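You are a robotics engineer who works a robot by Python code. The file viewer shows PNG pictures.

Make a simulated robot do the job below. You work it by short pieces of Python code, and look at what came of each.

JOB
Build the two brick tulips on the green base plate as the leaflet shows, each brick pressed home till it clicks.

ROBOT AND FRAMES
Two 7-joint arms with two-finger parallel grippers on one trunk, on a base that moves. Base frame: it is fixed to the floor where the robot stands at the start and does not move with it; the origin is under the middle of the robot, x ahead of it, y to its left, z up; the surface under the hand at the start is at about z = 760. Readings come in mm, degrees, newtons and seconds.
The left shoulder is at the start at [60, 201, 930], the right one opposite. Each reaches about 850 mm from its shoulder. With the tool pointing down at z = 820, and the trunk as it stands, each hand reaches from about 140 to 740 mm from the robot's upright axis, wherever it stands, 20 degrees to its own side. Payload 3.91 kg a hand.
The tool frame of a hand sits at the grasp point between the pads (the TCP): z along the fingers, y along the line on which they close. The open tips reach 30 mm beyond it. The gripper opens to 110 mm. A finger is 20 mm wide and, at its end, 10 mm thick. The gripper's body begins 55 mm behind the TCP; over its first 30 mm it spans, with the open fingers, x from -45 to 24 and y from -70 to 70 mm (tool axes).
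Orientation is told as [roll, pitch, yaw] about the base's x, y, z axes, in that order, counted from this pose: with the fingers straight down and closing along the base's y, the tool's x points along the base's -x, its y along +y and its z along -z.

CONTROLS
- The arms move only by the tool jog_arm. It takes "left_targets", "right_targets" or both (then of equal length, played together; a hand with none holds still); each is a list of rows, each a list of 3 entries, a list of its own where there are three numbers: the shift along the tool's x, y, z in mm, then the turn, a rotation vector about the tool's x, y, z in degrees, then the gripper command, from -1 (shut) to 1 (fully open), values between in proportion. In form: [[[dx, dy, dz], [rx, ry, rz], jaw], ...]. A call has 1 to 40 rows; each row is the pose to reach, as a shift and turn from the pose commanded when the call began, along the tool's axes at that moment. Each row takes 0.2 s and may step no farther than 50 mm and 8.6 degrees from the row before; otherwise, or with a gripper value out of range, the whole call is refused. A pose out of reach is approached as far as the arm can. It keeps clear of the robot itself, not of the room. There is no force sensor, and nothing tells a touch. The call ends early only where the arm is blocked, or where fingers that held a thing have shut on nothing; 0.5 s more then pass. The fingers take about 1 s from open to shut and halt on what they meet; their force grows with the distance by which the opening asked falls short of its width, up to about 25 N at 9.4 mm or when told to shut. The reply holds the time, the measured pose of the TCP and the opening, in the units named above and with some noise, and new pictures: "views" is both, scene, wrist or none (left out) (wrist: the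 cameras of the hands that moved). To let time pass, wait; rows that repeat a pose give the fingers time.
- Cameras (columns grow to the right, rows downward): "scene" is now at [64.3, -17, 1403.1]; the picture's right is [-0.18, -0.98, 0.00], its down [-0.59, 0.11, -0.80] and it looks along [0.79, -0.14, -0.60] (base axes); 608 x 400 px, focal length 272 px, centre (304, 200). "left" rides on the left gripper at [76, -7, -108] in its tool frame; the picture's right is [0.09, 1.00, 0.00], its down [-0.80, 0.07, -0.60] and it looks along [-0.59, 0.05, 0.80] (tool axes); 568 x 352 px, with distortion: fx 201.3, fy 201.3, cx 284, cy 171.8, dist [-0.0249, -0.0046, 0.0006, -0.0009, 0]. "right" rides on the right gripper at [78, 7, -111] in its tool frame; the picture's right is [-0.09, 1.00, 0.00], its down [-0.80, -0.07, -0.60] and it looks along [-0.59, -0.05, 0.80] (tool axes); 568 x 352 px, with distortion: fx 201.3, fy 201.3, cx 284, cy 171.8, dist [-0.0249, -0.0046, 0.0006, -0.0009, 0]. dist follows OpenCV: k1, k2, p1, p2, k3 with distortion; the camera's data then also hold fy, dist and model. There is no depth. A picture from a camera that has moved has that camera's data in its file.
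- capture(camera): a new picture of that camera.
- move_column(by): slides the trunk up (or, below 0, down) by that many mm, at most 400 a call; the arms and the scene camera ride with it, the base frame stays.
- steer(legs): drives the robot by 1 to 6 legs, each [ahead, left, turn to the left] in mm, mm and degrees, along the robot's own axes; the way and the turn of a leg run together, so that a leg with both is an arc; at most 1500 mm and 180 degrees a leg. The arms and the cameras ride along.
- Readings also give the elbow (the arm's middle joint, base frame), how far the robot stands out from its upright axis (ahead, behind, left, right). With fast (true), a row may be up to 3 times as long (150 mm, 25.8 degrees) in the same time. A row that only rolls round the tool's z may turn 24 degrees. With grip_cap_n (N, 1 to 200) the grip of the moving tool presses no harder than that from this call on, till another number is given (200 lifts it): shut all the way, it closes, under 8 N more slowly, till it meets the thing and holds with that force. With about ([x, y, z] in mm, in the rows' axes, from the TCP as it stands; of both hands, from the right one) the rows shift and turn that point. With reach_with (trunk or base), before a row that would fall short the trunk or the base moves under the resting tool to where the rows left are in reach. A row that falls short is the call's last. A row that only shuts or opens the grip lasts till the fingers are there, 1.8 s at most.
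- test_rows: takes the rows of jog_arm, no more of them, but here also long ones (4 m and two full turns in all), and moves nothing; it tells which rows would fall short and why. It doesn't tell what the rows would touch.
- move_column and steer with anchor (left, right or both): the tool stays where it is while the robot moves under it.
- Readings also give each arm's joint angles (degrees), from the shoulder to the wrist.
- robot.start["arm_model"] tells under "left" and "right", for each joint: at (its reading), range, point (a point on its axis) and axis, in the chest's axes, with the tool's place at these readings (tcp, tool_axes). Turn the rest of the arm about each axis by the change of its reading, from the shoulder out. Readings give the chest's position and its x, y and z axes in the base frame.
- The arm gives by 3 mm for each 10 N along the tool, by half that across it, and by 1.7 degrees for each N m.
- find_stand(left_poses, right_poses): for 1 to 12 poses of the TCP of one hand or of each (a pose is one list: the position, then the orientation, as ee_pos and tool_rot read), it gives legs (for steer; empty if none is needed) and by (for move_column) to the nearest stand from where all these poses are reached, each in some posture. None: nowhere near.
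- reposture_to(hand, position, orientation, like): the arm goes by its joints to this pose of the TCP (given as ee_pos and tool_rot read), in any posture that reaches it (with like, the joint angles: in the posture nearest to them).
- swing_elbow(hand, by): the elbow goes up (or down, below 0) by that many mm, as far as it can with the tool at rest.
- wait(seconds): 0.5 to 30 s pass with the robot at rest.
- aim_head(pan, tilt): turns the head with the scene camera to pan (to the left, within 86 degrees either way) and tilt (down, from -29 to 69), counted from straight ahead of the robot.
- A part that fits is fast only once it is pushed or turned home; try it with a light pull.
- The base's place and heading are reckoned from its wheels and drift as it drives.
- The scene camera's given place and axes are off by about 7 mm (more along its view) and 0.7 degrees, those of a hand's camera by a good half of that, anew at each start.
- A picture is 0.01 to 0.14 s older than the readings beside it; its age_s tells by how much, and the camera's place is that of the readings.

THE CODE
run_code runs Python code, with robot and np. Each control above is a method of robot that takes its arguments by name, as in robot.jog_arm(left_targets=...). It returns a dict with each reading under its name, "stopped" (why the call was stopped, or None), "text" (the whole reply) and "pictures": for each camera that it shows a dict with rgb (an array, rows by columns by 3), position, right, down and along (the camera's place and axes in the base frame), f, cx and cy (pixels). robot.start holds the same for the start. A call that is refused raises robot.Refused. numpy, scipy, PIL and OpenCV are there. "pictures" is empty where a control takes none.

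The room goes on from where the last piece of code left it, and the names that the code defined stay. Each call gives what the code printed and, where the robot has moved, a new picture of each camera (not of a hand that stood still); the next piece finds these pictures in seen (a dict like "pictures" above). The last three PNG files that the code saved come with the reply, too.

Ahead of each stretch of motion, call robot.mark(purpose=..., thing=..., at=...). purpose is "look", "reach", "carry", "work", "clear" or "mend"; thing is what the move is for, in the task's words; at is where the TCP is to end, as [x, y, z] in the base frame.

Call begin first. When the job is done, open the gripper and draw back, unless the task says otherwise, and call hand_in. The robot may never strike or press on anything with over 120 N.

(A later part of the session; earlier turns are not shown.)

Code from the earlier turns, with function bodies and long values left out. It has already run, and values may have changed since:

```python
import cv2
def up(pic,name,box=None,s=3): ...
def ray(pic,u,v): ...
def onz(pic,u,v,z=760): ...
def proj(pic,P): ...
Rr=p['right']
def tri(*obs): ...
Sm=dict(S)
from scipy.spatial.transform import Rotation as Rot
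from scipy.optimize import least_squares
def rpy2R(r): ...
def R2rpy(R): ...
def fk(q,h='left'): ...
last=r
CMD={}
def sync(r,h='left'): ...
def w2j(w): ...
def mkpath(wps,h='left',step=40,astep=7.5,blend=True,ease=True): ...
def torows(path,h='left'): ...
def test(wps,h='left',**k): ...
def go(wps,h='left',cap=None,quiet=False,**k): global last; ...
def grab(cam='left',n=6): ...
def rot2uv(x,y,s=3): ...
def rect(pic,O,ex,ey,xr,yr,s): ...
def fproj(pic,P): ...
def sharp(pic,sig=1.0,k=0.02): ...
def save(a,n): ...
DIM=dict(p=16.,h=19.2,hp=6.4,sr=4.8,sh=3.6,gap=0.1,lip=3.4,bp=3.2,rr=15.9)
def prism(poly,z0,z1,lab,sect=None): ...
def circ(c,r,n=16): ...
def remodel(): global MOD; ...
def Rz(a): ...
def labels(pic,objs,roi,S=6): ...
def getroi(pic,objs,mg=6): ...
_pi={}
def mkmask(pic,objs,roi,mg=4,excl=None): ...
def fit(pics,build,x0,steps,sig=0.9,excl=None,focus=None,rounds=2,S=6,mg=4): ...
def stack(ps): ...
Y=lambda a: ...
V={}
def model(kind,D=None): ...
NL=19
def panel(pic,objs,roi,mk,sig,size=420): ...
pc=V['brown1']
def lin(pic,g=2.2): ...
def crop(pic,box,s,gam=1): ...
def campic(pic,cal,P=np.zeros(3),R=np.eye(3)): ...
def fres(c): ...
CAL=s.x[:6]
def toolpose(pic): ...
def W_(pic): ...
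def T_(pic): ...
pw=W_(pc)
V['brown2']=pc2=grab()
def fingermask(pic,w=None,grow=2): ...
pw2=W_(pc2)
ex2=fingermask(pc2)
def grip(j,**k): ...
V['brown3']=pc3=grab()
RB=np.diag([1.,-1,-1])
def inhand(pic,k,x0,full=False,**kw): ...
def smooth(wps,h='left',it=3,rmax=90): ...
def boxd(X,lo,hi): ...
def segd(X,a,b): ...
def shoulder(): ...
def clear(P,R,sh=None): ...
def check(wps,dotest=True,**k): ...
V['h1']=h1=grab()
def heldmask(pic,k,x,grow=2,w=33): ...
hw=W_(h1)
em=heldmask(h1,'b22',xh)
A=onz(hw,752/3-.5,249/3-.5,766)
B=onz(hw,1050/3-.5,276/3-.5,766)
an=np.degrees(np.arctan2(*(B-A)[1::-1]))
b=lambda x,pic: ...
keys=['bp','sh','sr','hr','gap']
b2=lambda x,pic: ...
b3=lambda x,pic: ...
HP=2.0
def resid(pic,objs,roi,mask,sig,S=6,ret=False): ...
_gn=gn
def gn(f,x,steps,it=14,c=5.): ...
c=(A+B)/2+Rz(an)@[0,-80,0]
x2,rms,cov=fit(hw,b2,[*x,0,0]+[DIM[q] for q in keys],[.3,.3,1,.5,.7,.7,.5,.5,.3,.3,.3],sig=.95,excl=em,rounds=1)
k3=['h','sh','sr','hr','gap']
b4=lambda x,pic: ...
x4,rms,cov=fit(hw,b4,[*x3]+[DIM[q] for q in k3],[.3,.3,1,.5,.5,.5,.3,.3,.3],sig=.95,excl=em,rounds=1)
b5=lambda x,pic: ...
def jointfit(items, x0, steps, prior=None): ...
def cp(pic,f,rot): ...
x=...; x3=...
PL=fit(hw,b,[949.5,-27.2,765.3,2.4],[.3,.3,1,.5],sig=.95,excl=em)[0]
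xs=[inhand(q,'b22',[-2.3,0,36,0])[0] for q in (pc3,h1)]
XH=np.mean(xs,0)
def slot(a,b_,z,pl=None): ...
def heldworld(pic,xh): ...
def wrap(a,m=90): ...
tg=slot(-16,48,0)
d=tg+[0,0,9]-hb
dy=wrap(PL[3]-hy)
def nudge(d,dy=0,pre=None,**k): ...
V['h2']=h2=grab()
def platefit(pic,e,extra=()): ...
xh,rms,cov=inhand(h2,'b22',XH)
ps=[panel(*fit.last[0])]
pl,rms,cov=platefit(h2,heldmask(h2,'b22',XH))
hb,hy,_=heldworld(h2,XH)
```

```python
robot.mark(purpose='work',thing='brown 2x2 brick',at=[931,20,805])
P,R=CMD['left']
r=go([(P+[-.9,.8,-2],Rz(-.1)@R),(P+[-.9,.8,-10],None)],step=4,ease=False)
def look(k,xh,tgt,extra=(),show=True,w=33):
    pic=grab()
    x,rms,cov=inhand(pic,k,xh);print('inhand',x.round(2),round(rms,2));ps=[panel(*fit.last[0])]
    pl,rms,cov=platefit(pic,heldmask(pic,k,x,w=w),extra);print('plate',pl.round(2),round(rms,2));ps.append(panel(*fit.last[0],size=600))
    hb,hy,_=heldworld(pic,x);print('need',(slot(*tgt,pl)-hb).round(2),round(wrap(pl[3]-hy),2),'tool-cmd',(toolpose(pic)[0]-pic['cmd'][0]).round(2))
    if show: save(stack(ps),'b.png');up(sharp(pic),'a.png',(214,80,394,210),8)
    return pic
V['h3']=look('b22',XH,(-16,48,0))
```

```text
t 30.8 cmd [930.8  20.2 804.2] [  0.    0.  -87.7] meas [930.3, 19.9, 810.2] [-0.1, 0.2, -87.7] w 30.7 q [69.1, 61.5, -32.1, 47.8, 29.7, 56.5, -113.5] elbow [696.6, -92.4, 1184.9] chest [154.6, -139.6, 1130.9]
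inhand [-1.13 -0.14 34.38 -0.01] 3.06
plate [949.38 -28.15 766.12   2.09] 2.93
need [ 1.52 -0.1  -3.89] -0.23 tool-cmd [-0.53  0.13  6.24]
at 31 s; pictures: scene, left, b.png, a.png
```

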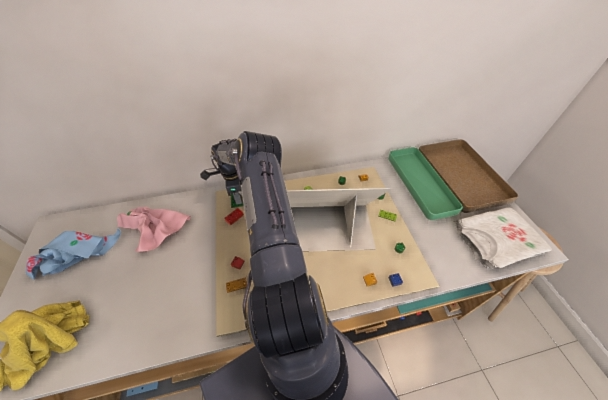

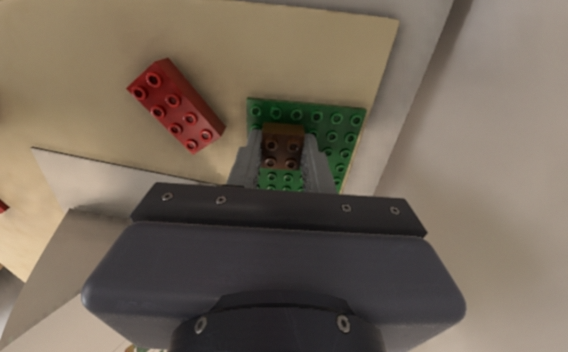

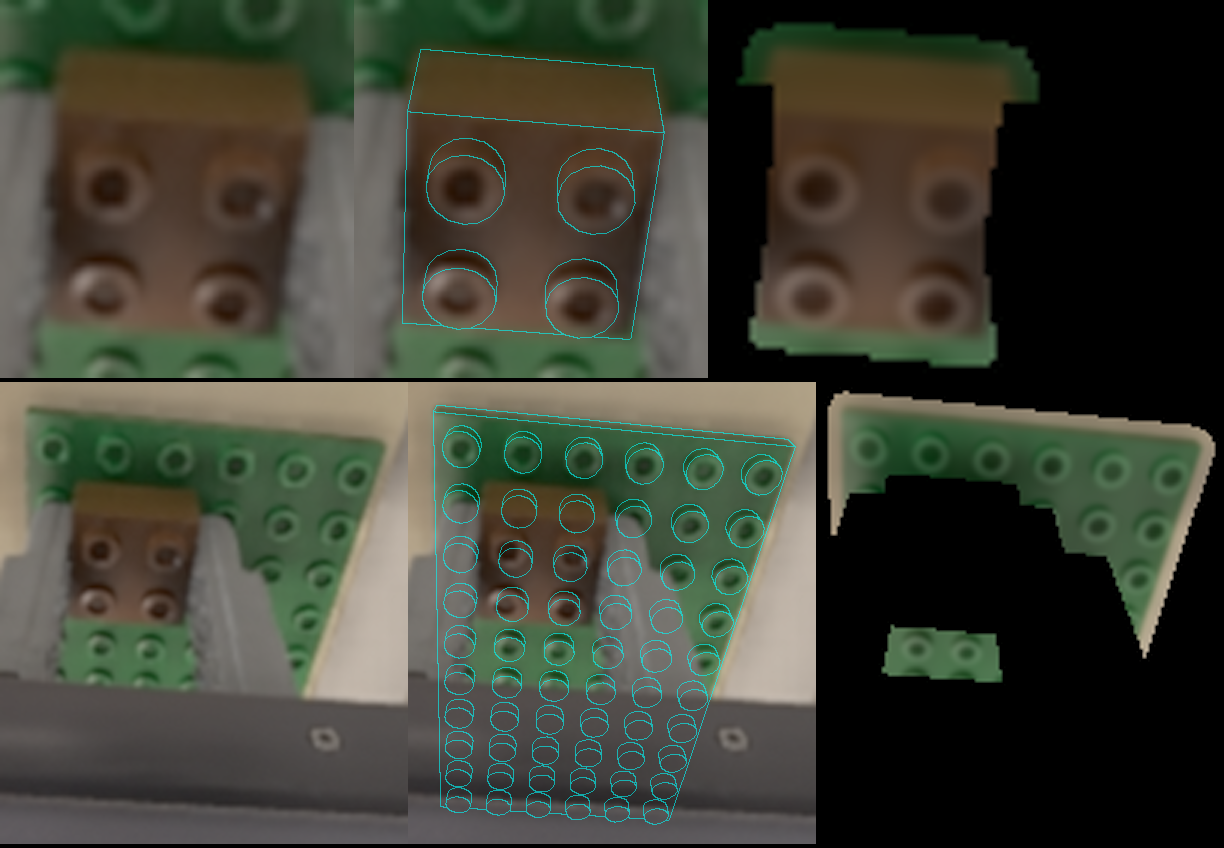

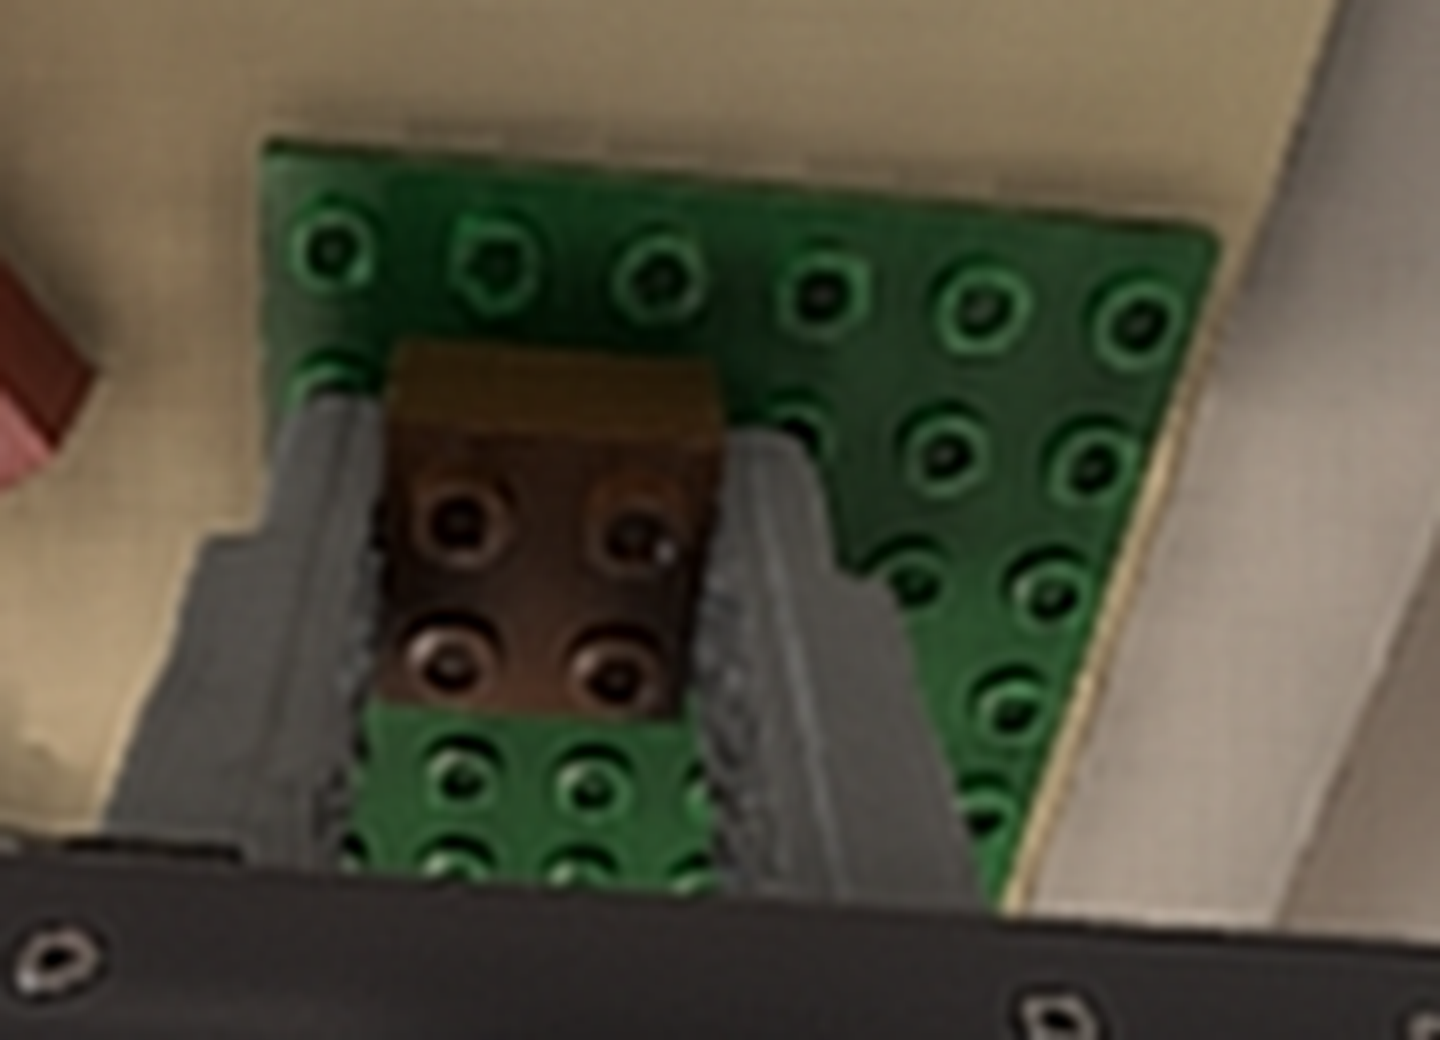

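```python
for n in ('brown3','h1','h2','h3'):
    l=V[n]['last'];print(n,l['chest position'],l['chest axes'][2],l['robot x, y, heading'],l['right_ee_pos'],l['trunk travel left (down, up)'])
P,R=CMD['left']
r=go([(P+[1.6,0,3.5],Rz(-.2)@R),(P+[1.6,0,0],None)],step=4,ease=False)
V['h4']=look('b22',XH,(-16,48,0))
```

```text
brown3 [155.5, -141.6, 1131.5] [0.0008, -0.002, 1.0] [154.4, -139.4, -67.5] [171.9, -584.6, 1192.4] [-575.0, 15.0]
h1 [156.4, -140.3, 1130.7] [0.0018, -0.0005, 1.0] [154.4, -139.4, -67.5] [173.8, -585.7, 1193.7] [-575.0, 15.0]
h2 [156.5, -140.2, 1130.8] [0.0019, -0.0005, 1.0] [154.4, -139.4, -67.5] [173.9, -585.7, 1193.8] [-575.0, 15.0]
h3 [154.6, -139.6, 1130.9] [0.0008, -0.0007, 1.0] [154.4, -139.4, -67.5] [172.2, -584.3, 1195.0] [-575.0, 15.0]
t 31.9 cmd [932.4  20.2 804.2] [  0.    0.  -87.9] meas [934.0, 20.2, 809.3] [0.1, 0.0, -87.8] w 30.7 q [69.5, 62.0, -31.8, 46.5, 29.6, 57.2, -113.5] elbow [698.4, -89.2, 1184.8] chest [154.8, -139.6, 1130.7]
inhand [-1.13 -0.14 34.38 -0.01] 3.19
plate [951.16 -27.91 765.86   2.07] 3.09
need [-0.08  0.11 -3.42] -0.1 tool-cmd [1.23 0.29 5.51]
at 32 s; pictures: scene, left, b.png, a.png
```

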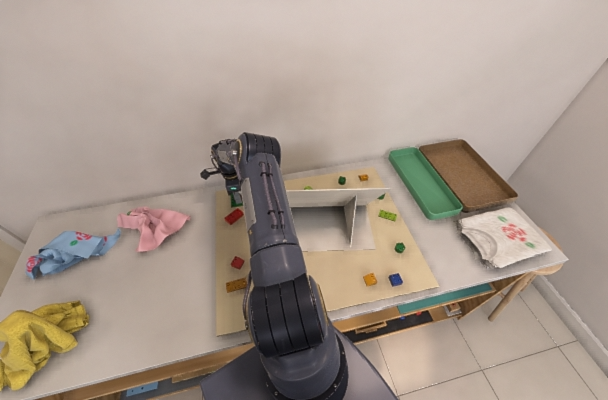

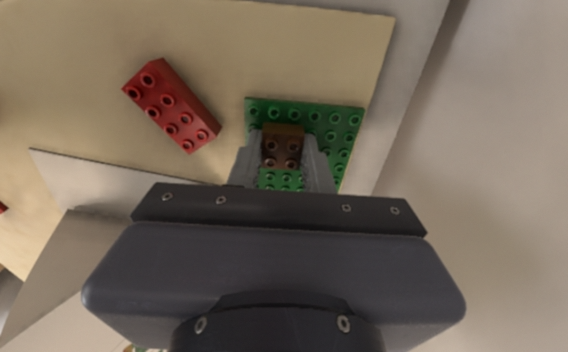

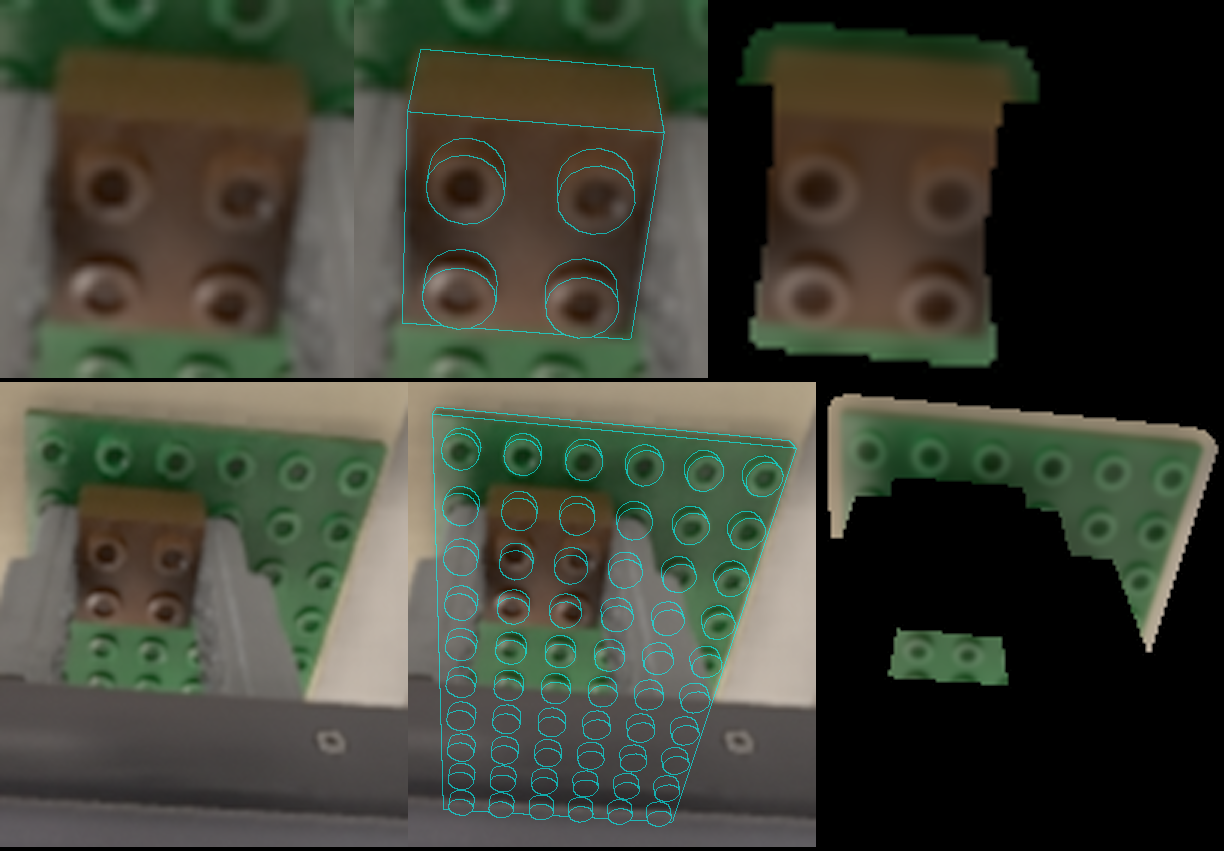

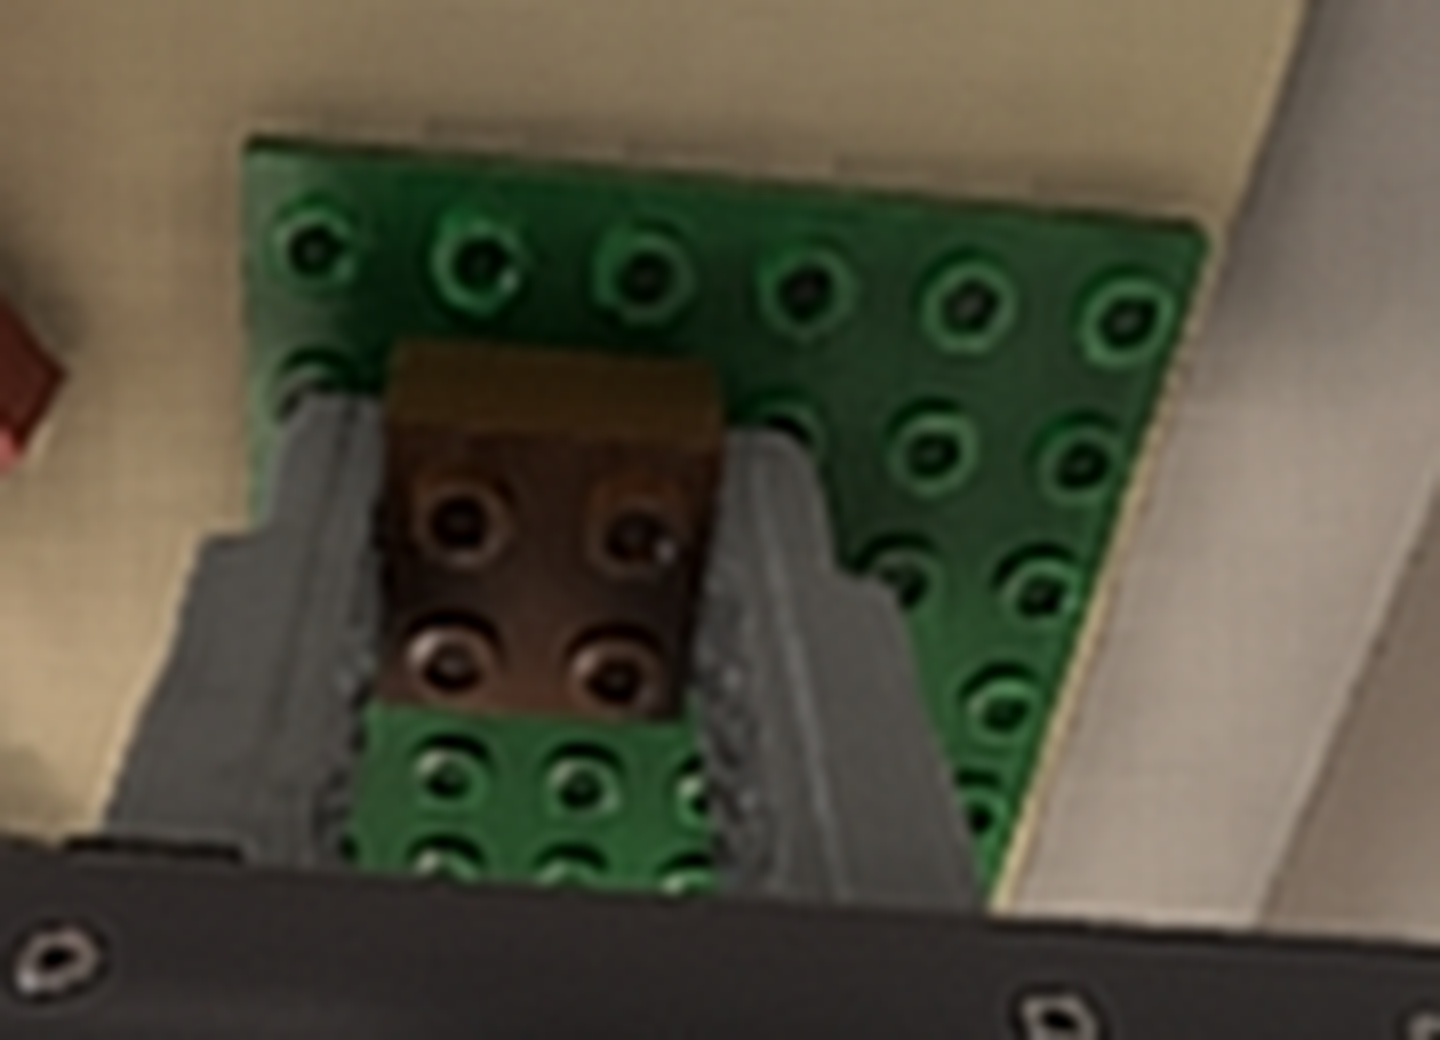

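```python
P,R=CMD['left']
r=go([(P+[0,0,-7],None)],step=2.5,ease=False)
V['h5']=look('b22',XH,(-16,48,0))
```

```text
t 32.7 cmd [932.4  20.2 797.2] [  0.    0.  -87.9] meas [934.0, 20.2, 809.3] [0.1, 0.0, -87.8] w 30.7 q [69.8, 62.4, -31.7, 45.6, 29.5, 57.6, -113.3] elbow [695.3, -91.4, 1182.5] chest [153.1, -141.6, 1130.9]
inhand [-1.13 -0.14 34.38 -0.01] 3.36
plate [951.13 -27.87 765.87   2.04] 3.3
need [-0.08  0.15 -3.39] -0.13 tool-cmd [ 1.23  0.32 12.48]
at 33 s; pictures: scene, b.png, a.png
```

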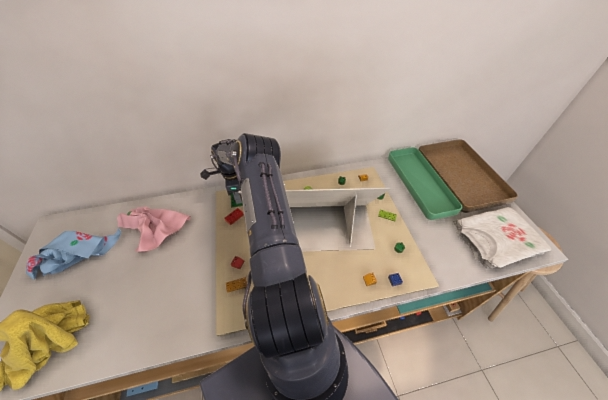

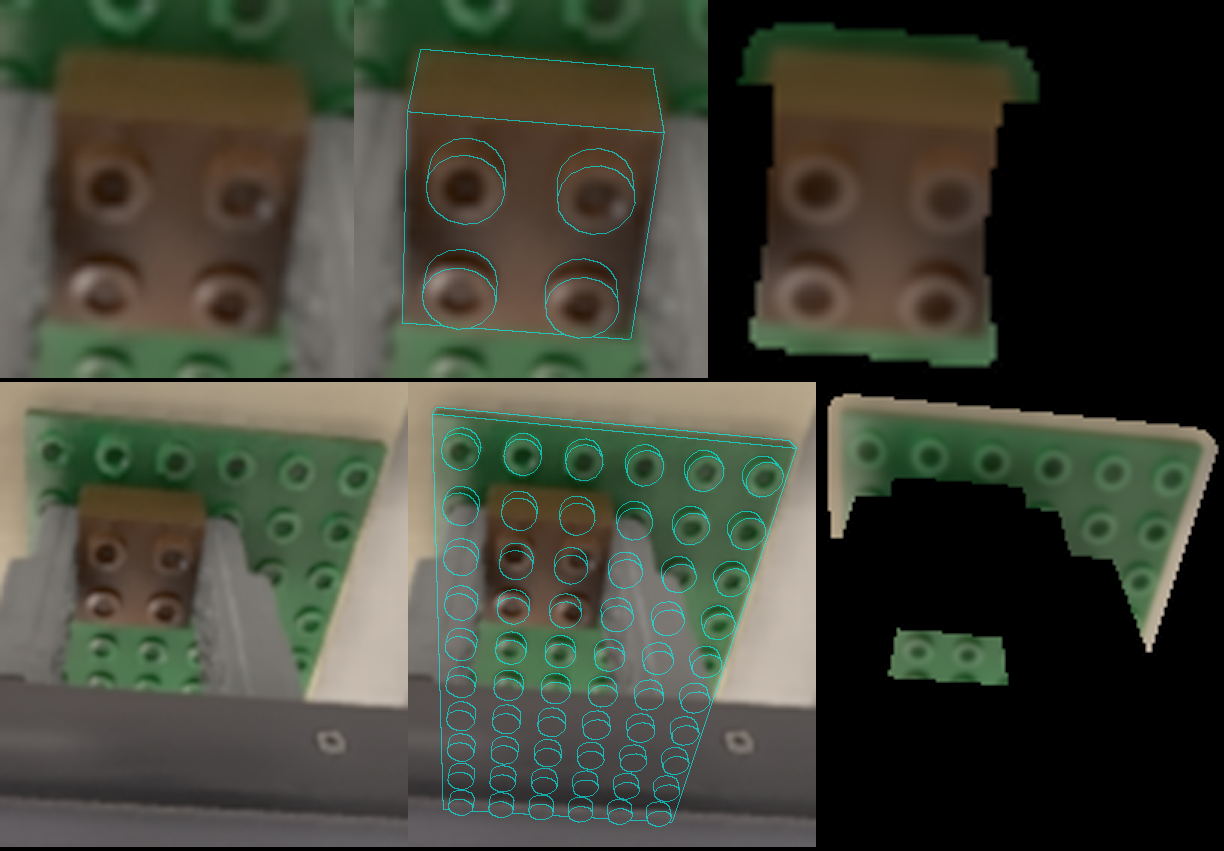

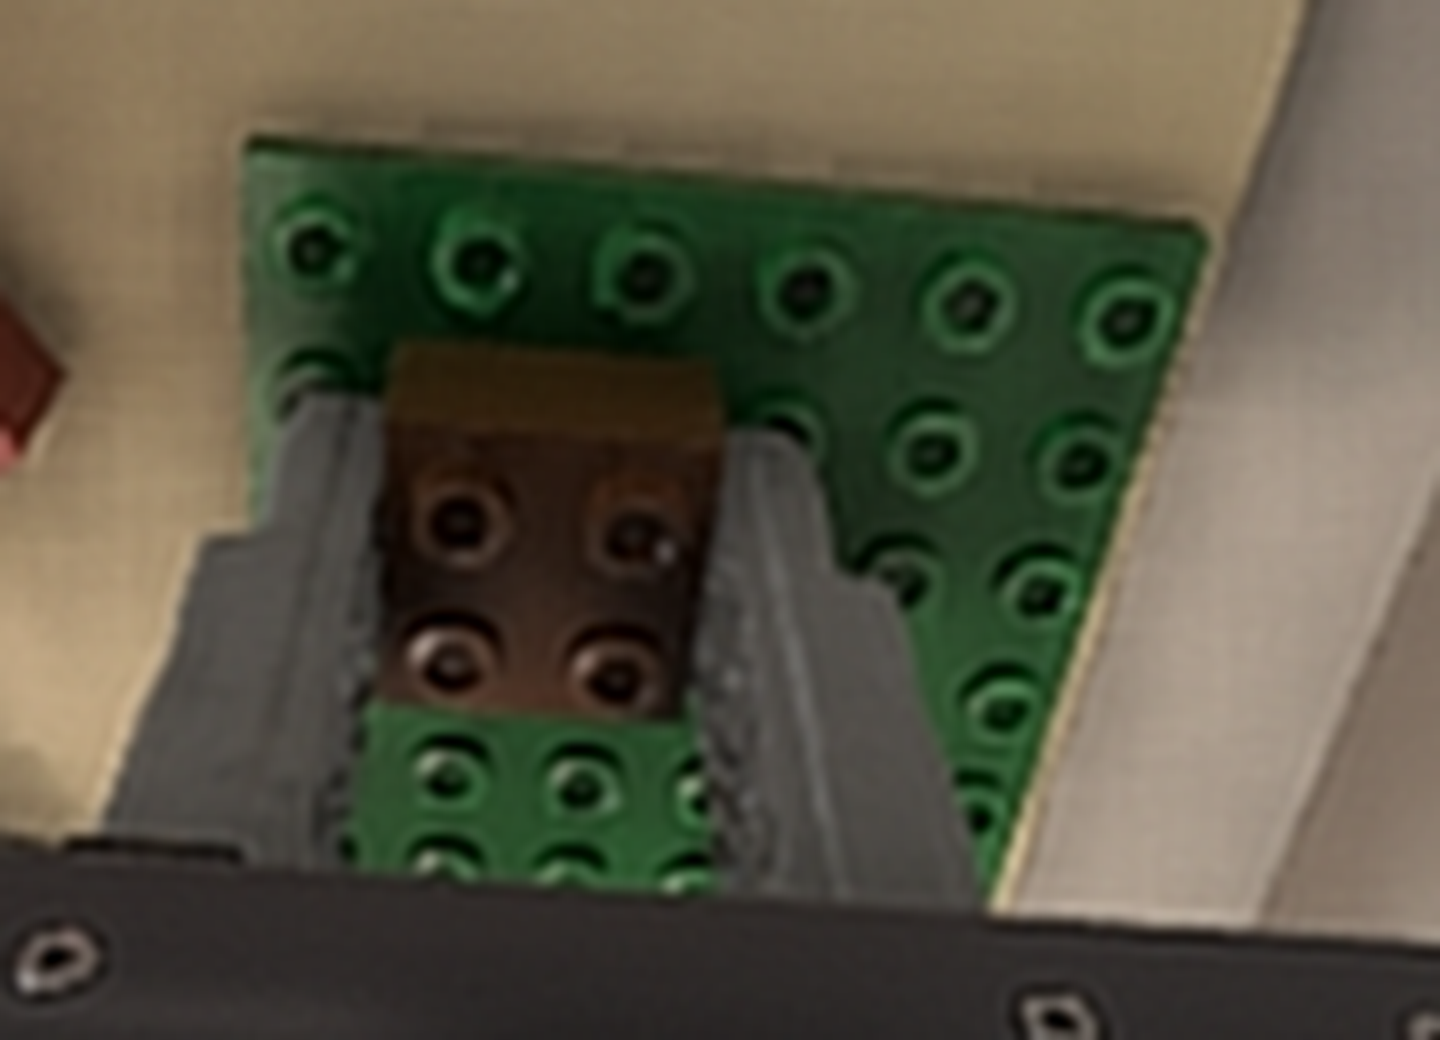

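```python
P,R=CMD['left']
r=go([(P+[0.5,0,-6],None)],step=2.5,ease=False)
V['h6']=look('b22',XH,(-16,48,0))
print(last['chest axes'])
```

```text
t 33.5 cmd [932.9  20.2 791.2] [  0.    0.  -87.9] meas [934.0, 20.2, 809.3] [0.1, 0.0, -87.8] w 30.7 q [70.0, 62.8, -31.7, 44.8, 29.5, 58.0, -113.1] elbow [697.2, -90.4, 1178.2] chest [151.6, -141.4, 1129.7]
inhand [-0.67 -0.23 33.73  0.14] 3.27
plate [951.26 -28.   765.63   2.06] 3.23
need [ 0.13 -0.46 -4.28] -0.25 tool-cmd [ 0.73  0.31 18.48]
[[0.3839, -0.9234, -0.0005], [0.9234, 0.3839, 0.0023], [-0.0019, -0.0014, 1.0]]
at 34 s; pictures: scene, b.png, a.png
```

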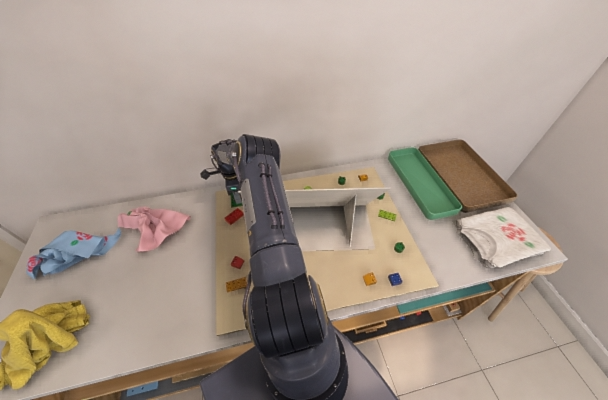

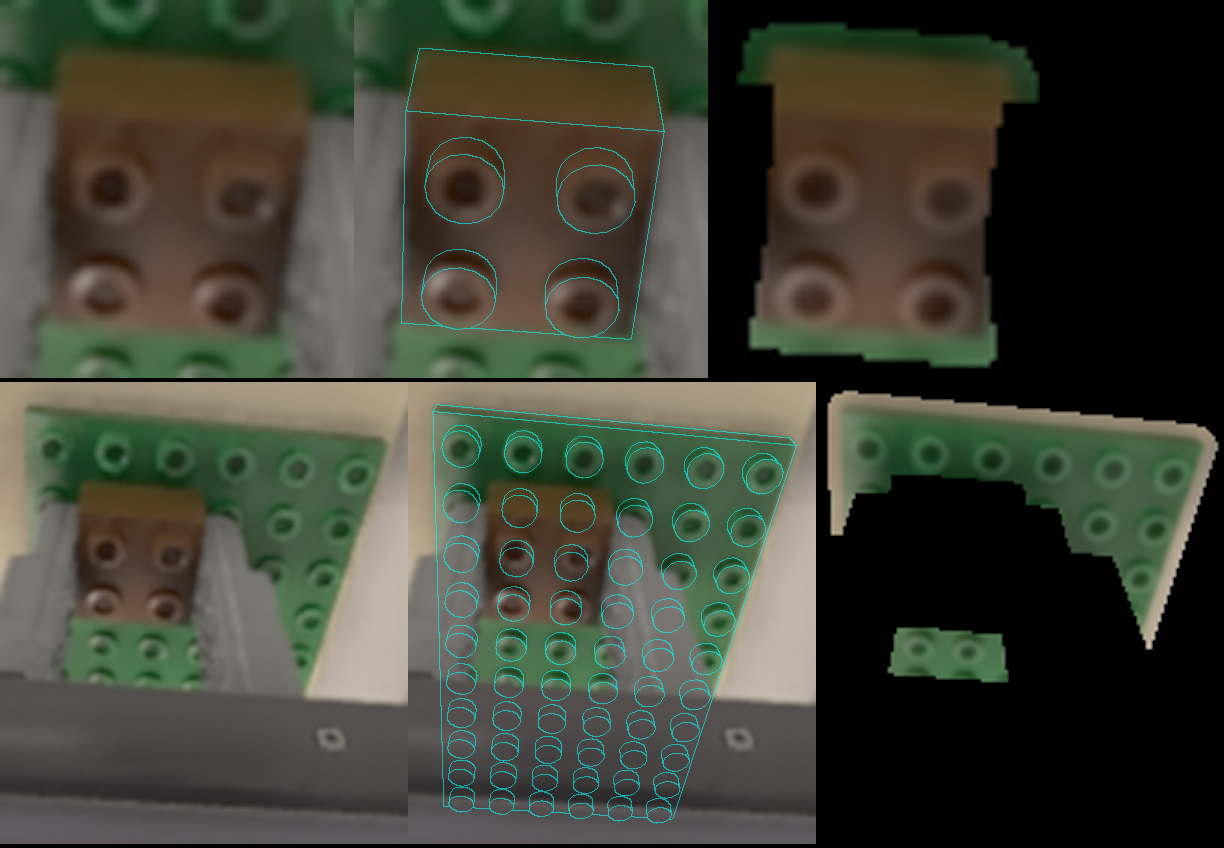

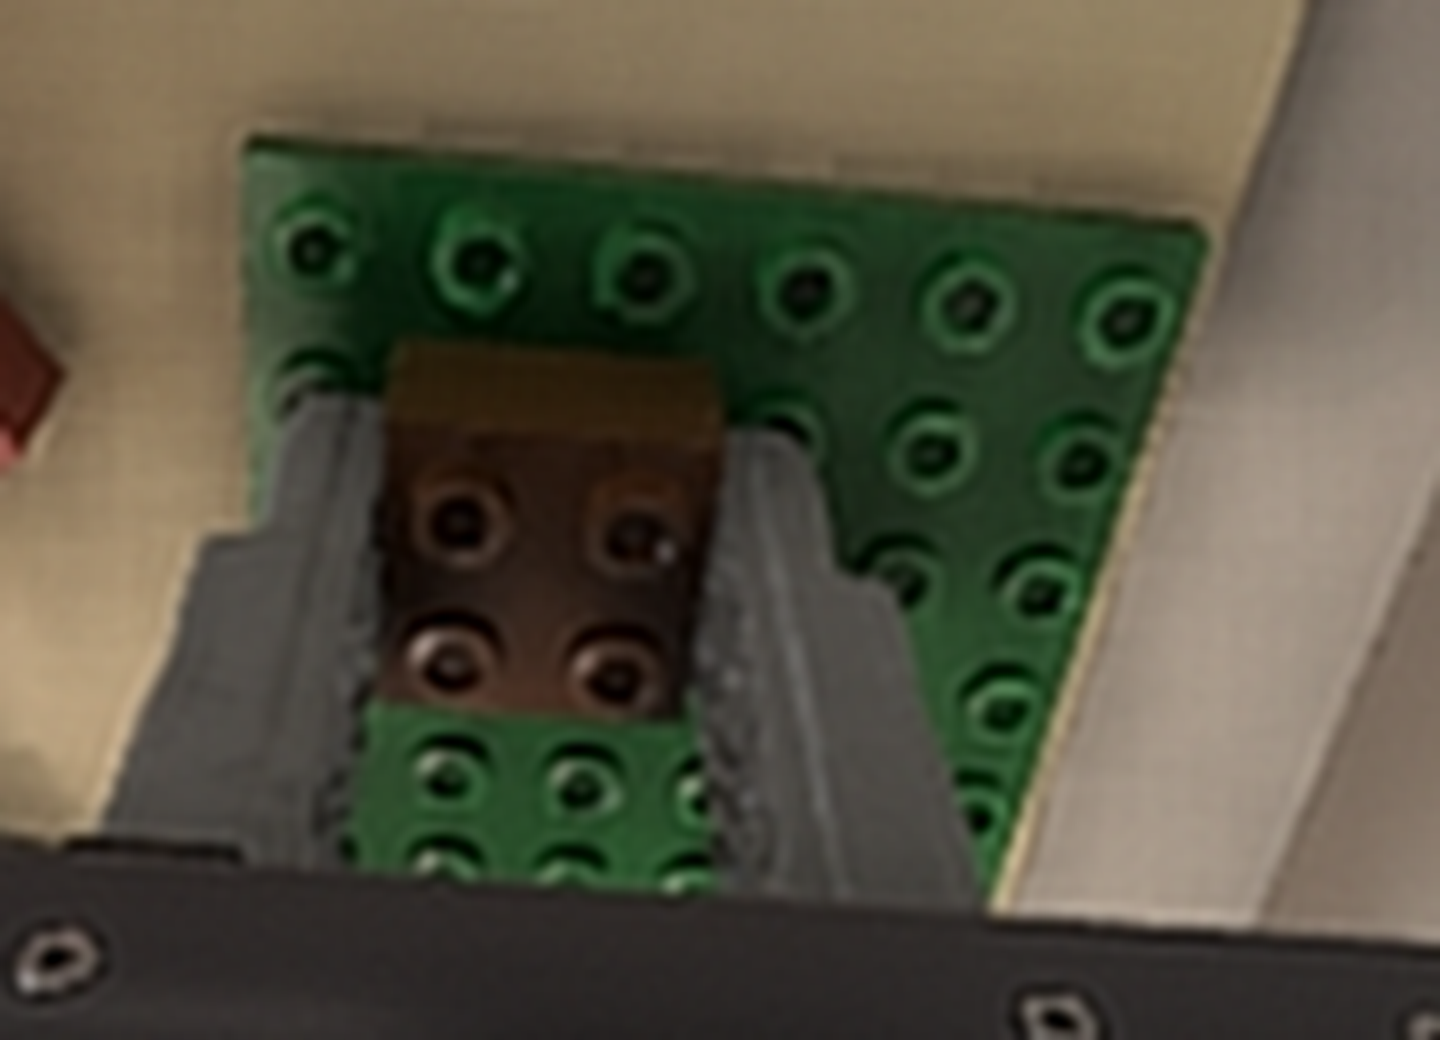

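```python
P,R=CMD['left']
r=go([([932.8,20.2,806],None,None,8),([932.8,20.2,813.5],None,None,3)],ease=False)
V['h7']=h7=look('b22',XH,(-16,48,0))
def platefull(pic,e):
    bb=lambda x,q:[(MOD['base'],x[:3],Rot.from_rotvec(np.radians([x[4],x[5],0])).as_matrix()@Rz(x[3]))]
    return fit(W_(pic),bb,[*PL,0,0],[.3,.3,1,.5,.7,.7],sig=.95,excl=e,S=4)
PL=np.array([951.1,-27.9,765.8,2.06])
for n in ('h2','h3','h6','h7'):
    print(n,platefull(V[n],heldmask(V[n],'b22',XH))[0].round(2),fit(W_(V[n]),b3,[849,36.6,765.5,39],[.3,.3,1,.5],sig=.95)[0].round(2))
```

```text
t 35.0 cmd [932.8  20.2 813.5] [  0.    0.  -87.9] meas [933.6, 20.4, 815.1] [0.0, 0.1, -87.8] w 30.7 q [69.3, 61.0, -31.6, 47.4, 29.0, 57.2, -113.4] elbow [695.7, -92.7, 1188.3] chest [156.1, -140.1, 1130.4]
inhand [-0.46 -0.27 33.39 -0.16] 3.67
plate [951.3  -27.56 765.92   2.14] 3.47
need [ 0.05 -0.04 -9.38] 0.17 tool-cmd [0.97 0.05 1.19]
h2 [948.75 -27.14 767.16   2.33   0.85   0.37] [848.67  36.77 766.67  38.83]
h3 [949.25 -27.96 766.23   2.03   0.23   0.25] [849.28  36.1  765.65  38.83]
h6 [951.   -27.67 765.97   2.     0.34   0.3 ] [849.47  36.15 765.41  38.98]
h7 [951.09 -27.16 765.87   2.14   0.91   0.6 ] [850.14  36.57 765.79  38.92]
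at 35 s; pictures: scene, right, left, b.png, a.png
```

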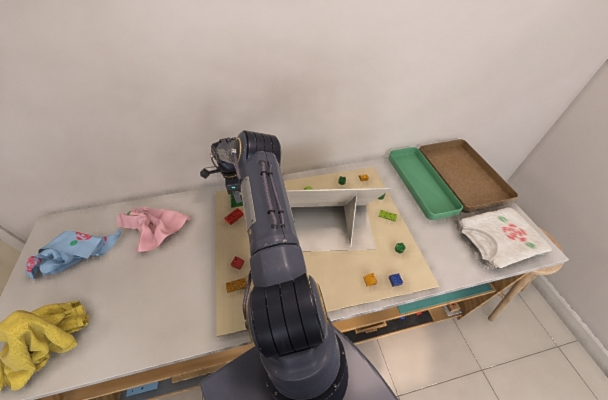

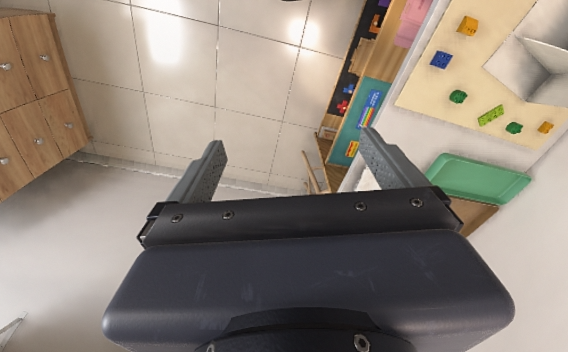

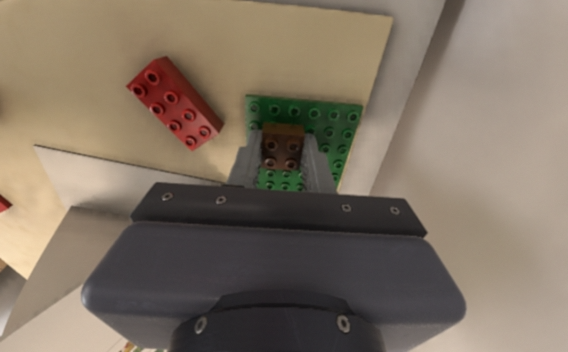

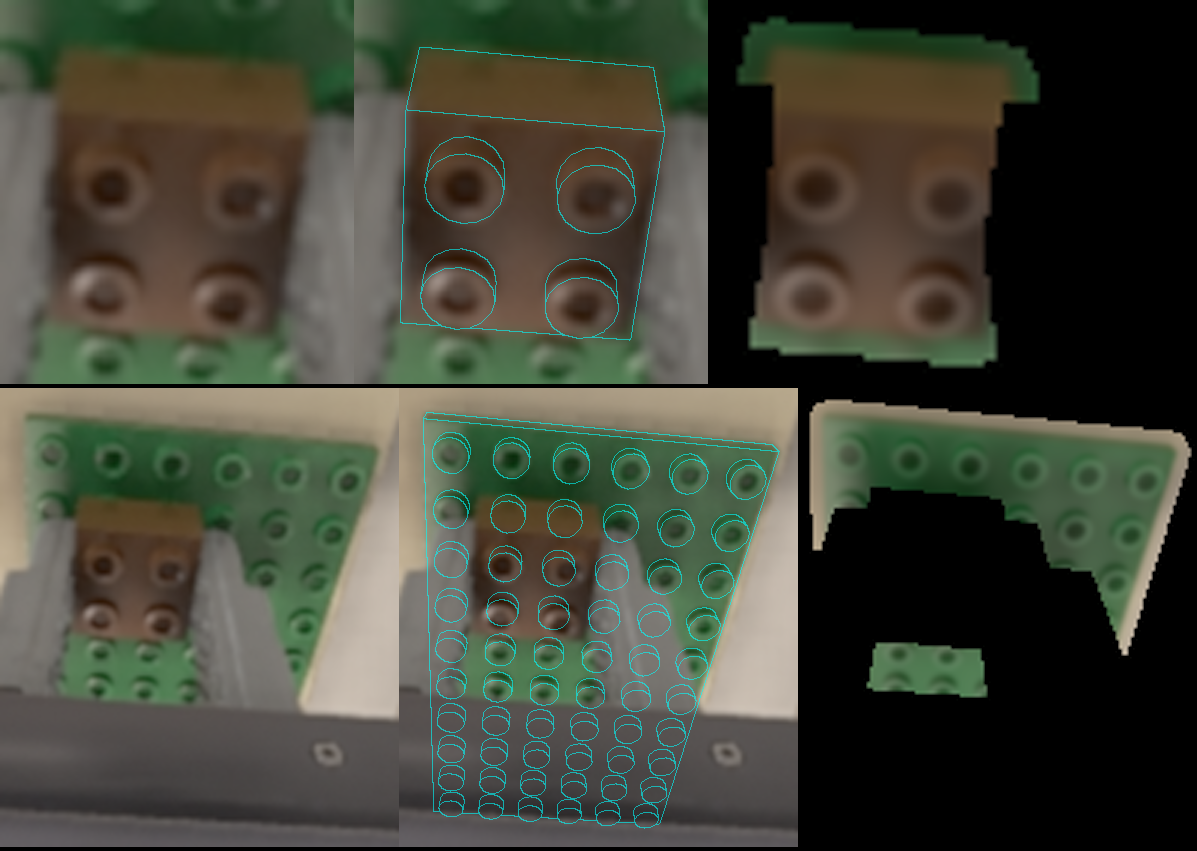

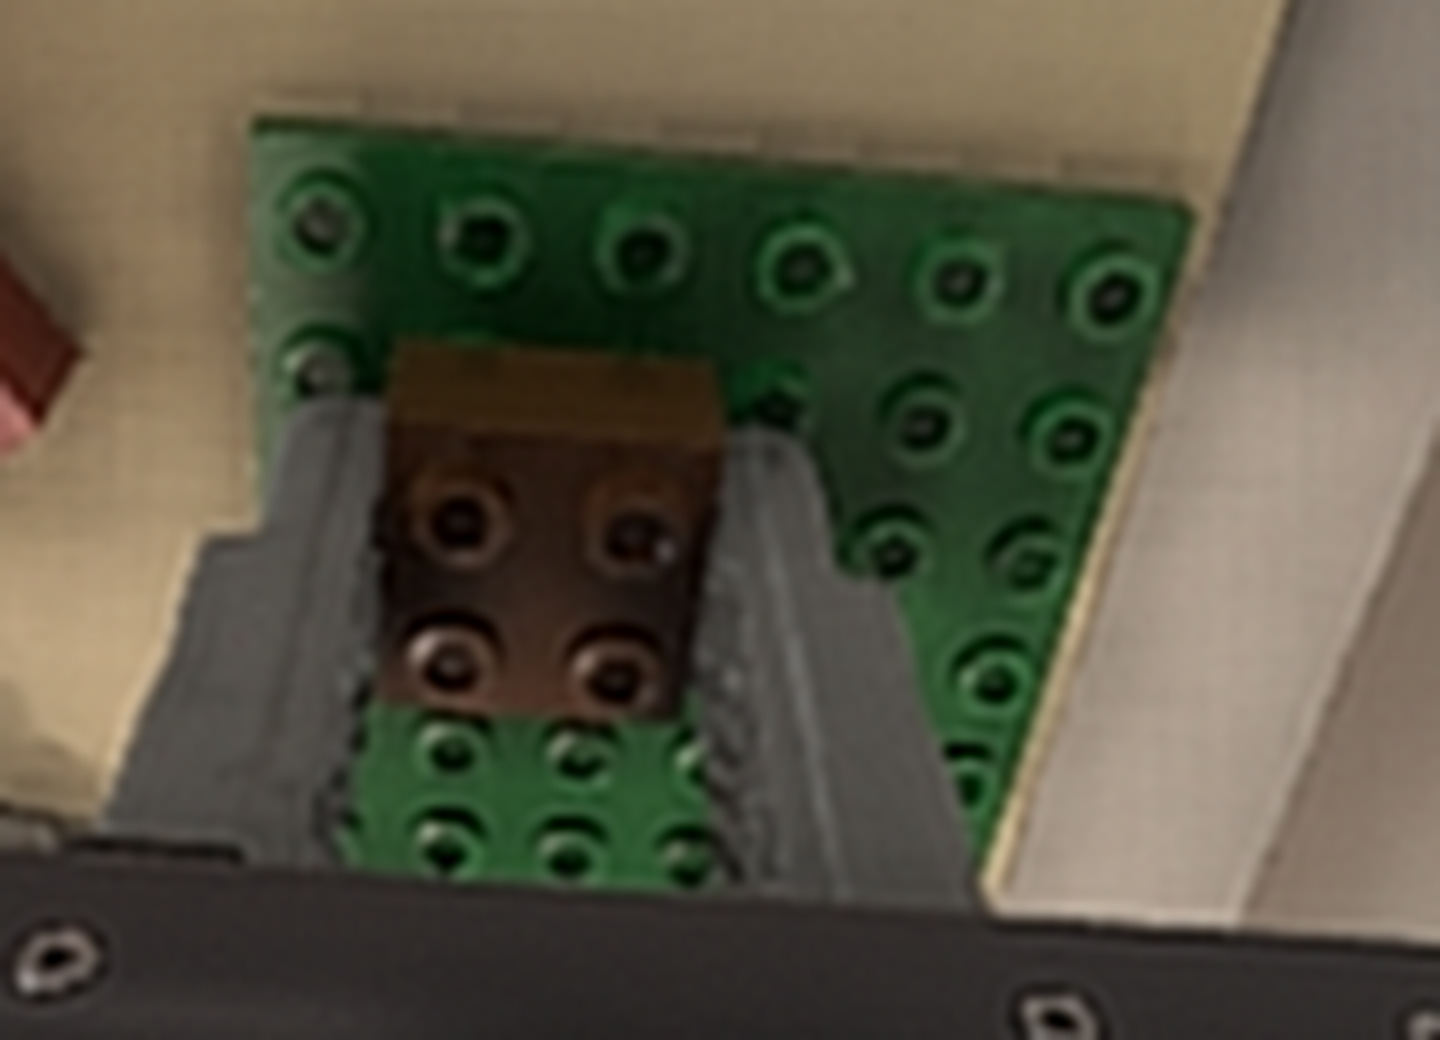

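```python
from scipy import ndimage as ndi
def reg(a,b,box,d0=(0,0)):
    A=np.asarray(a['rgb'],float).mean(2);B=np.asarray(b['rgb'],float).mean(2)
    A=A-ndi.gaussian_filter(A,2);B=B-ndi.gaussian_filter(B,2)
    Yy,Xx=np.mgrid[box[1]:box[3],box[0]:box[2]];Bs=ndi.spline_filter(B)
    f=lambda x:(ndi.map_coordinates(Bs,[Yy+x[1],Xx+x[0]],prefilter=False)*x[2]-A[Yy,Xx]).ravel()
    return least_squares(f,[*d0,1],diff_step=None,x_scale=1,loss='soft_l1').x.round(2)
for n in ('h2','h3','h5','h6','h7'):
    print(n,'brick',reg(V['h4'],V[n],(267,136,298,166)),'fingerL',reg(V['h4'],V[n],(240,160,256,180)),'fingerR',reg(V['h4'],V[n],(304,160,326,188)),'plate',reg(V['h4'],V[n],(310,110,360,143)))
ims=[crop(sharp(V[n],.85),(240,112,330,162),11,.7) for n in ('brown2','brown3','h6','h7')]
save(np.vstack([np.hstack(ims[:2]),np.hstack(ims[2:])]),'a.png')
save(np.hstack([crop(Sm,(120,230,225,295),9),crop(Sm,(295,215,400,280),9)]),'b.png')
save(np.hstack([crop(Rr,(180,120,250,200),12),crop(Rr,(345,110,415,190),12)]),'c.png')
```

```text
h2 brick [-0.01  0.    0.98] fingerL [ 0.02 -0.03  0.87] fingerR [ 0.04 -0.02  0.93] plate [-0.11 -1.26 -0.16]
h3 brick [-0.03 -0.01  1.01] fingerL [0.03 0.01 0.93] fingerR [0.01 0.01 0.98] plate [1.64 0.4  0.85]
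h5 brick [-0.01  0.    0.95] fingerL [-0.03  0.01  0.92] fingerR [0.03 0.04 0.94] plate [0.02 0.01 0.96]
h6 brick [-0.01  0.    0.98] fingerL [-0.02 -0.05  0.96] fingerR [0.02 0.02 0.97] plate [0.01 0.01 0.97]
h7 brick [-0.01 -0.    0.96] fingerL [0.04 0.09 0.87] fingerR [0.02 0.   0.91] plate [ 1.92 -0.71 -0.16]
at 35 s; pictures: a.png, b.png, c.png
```

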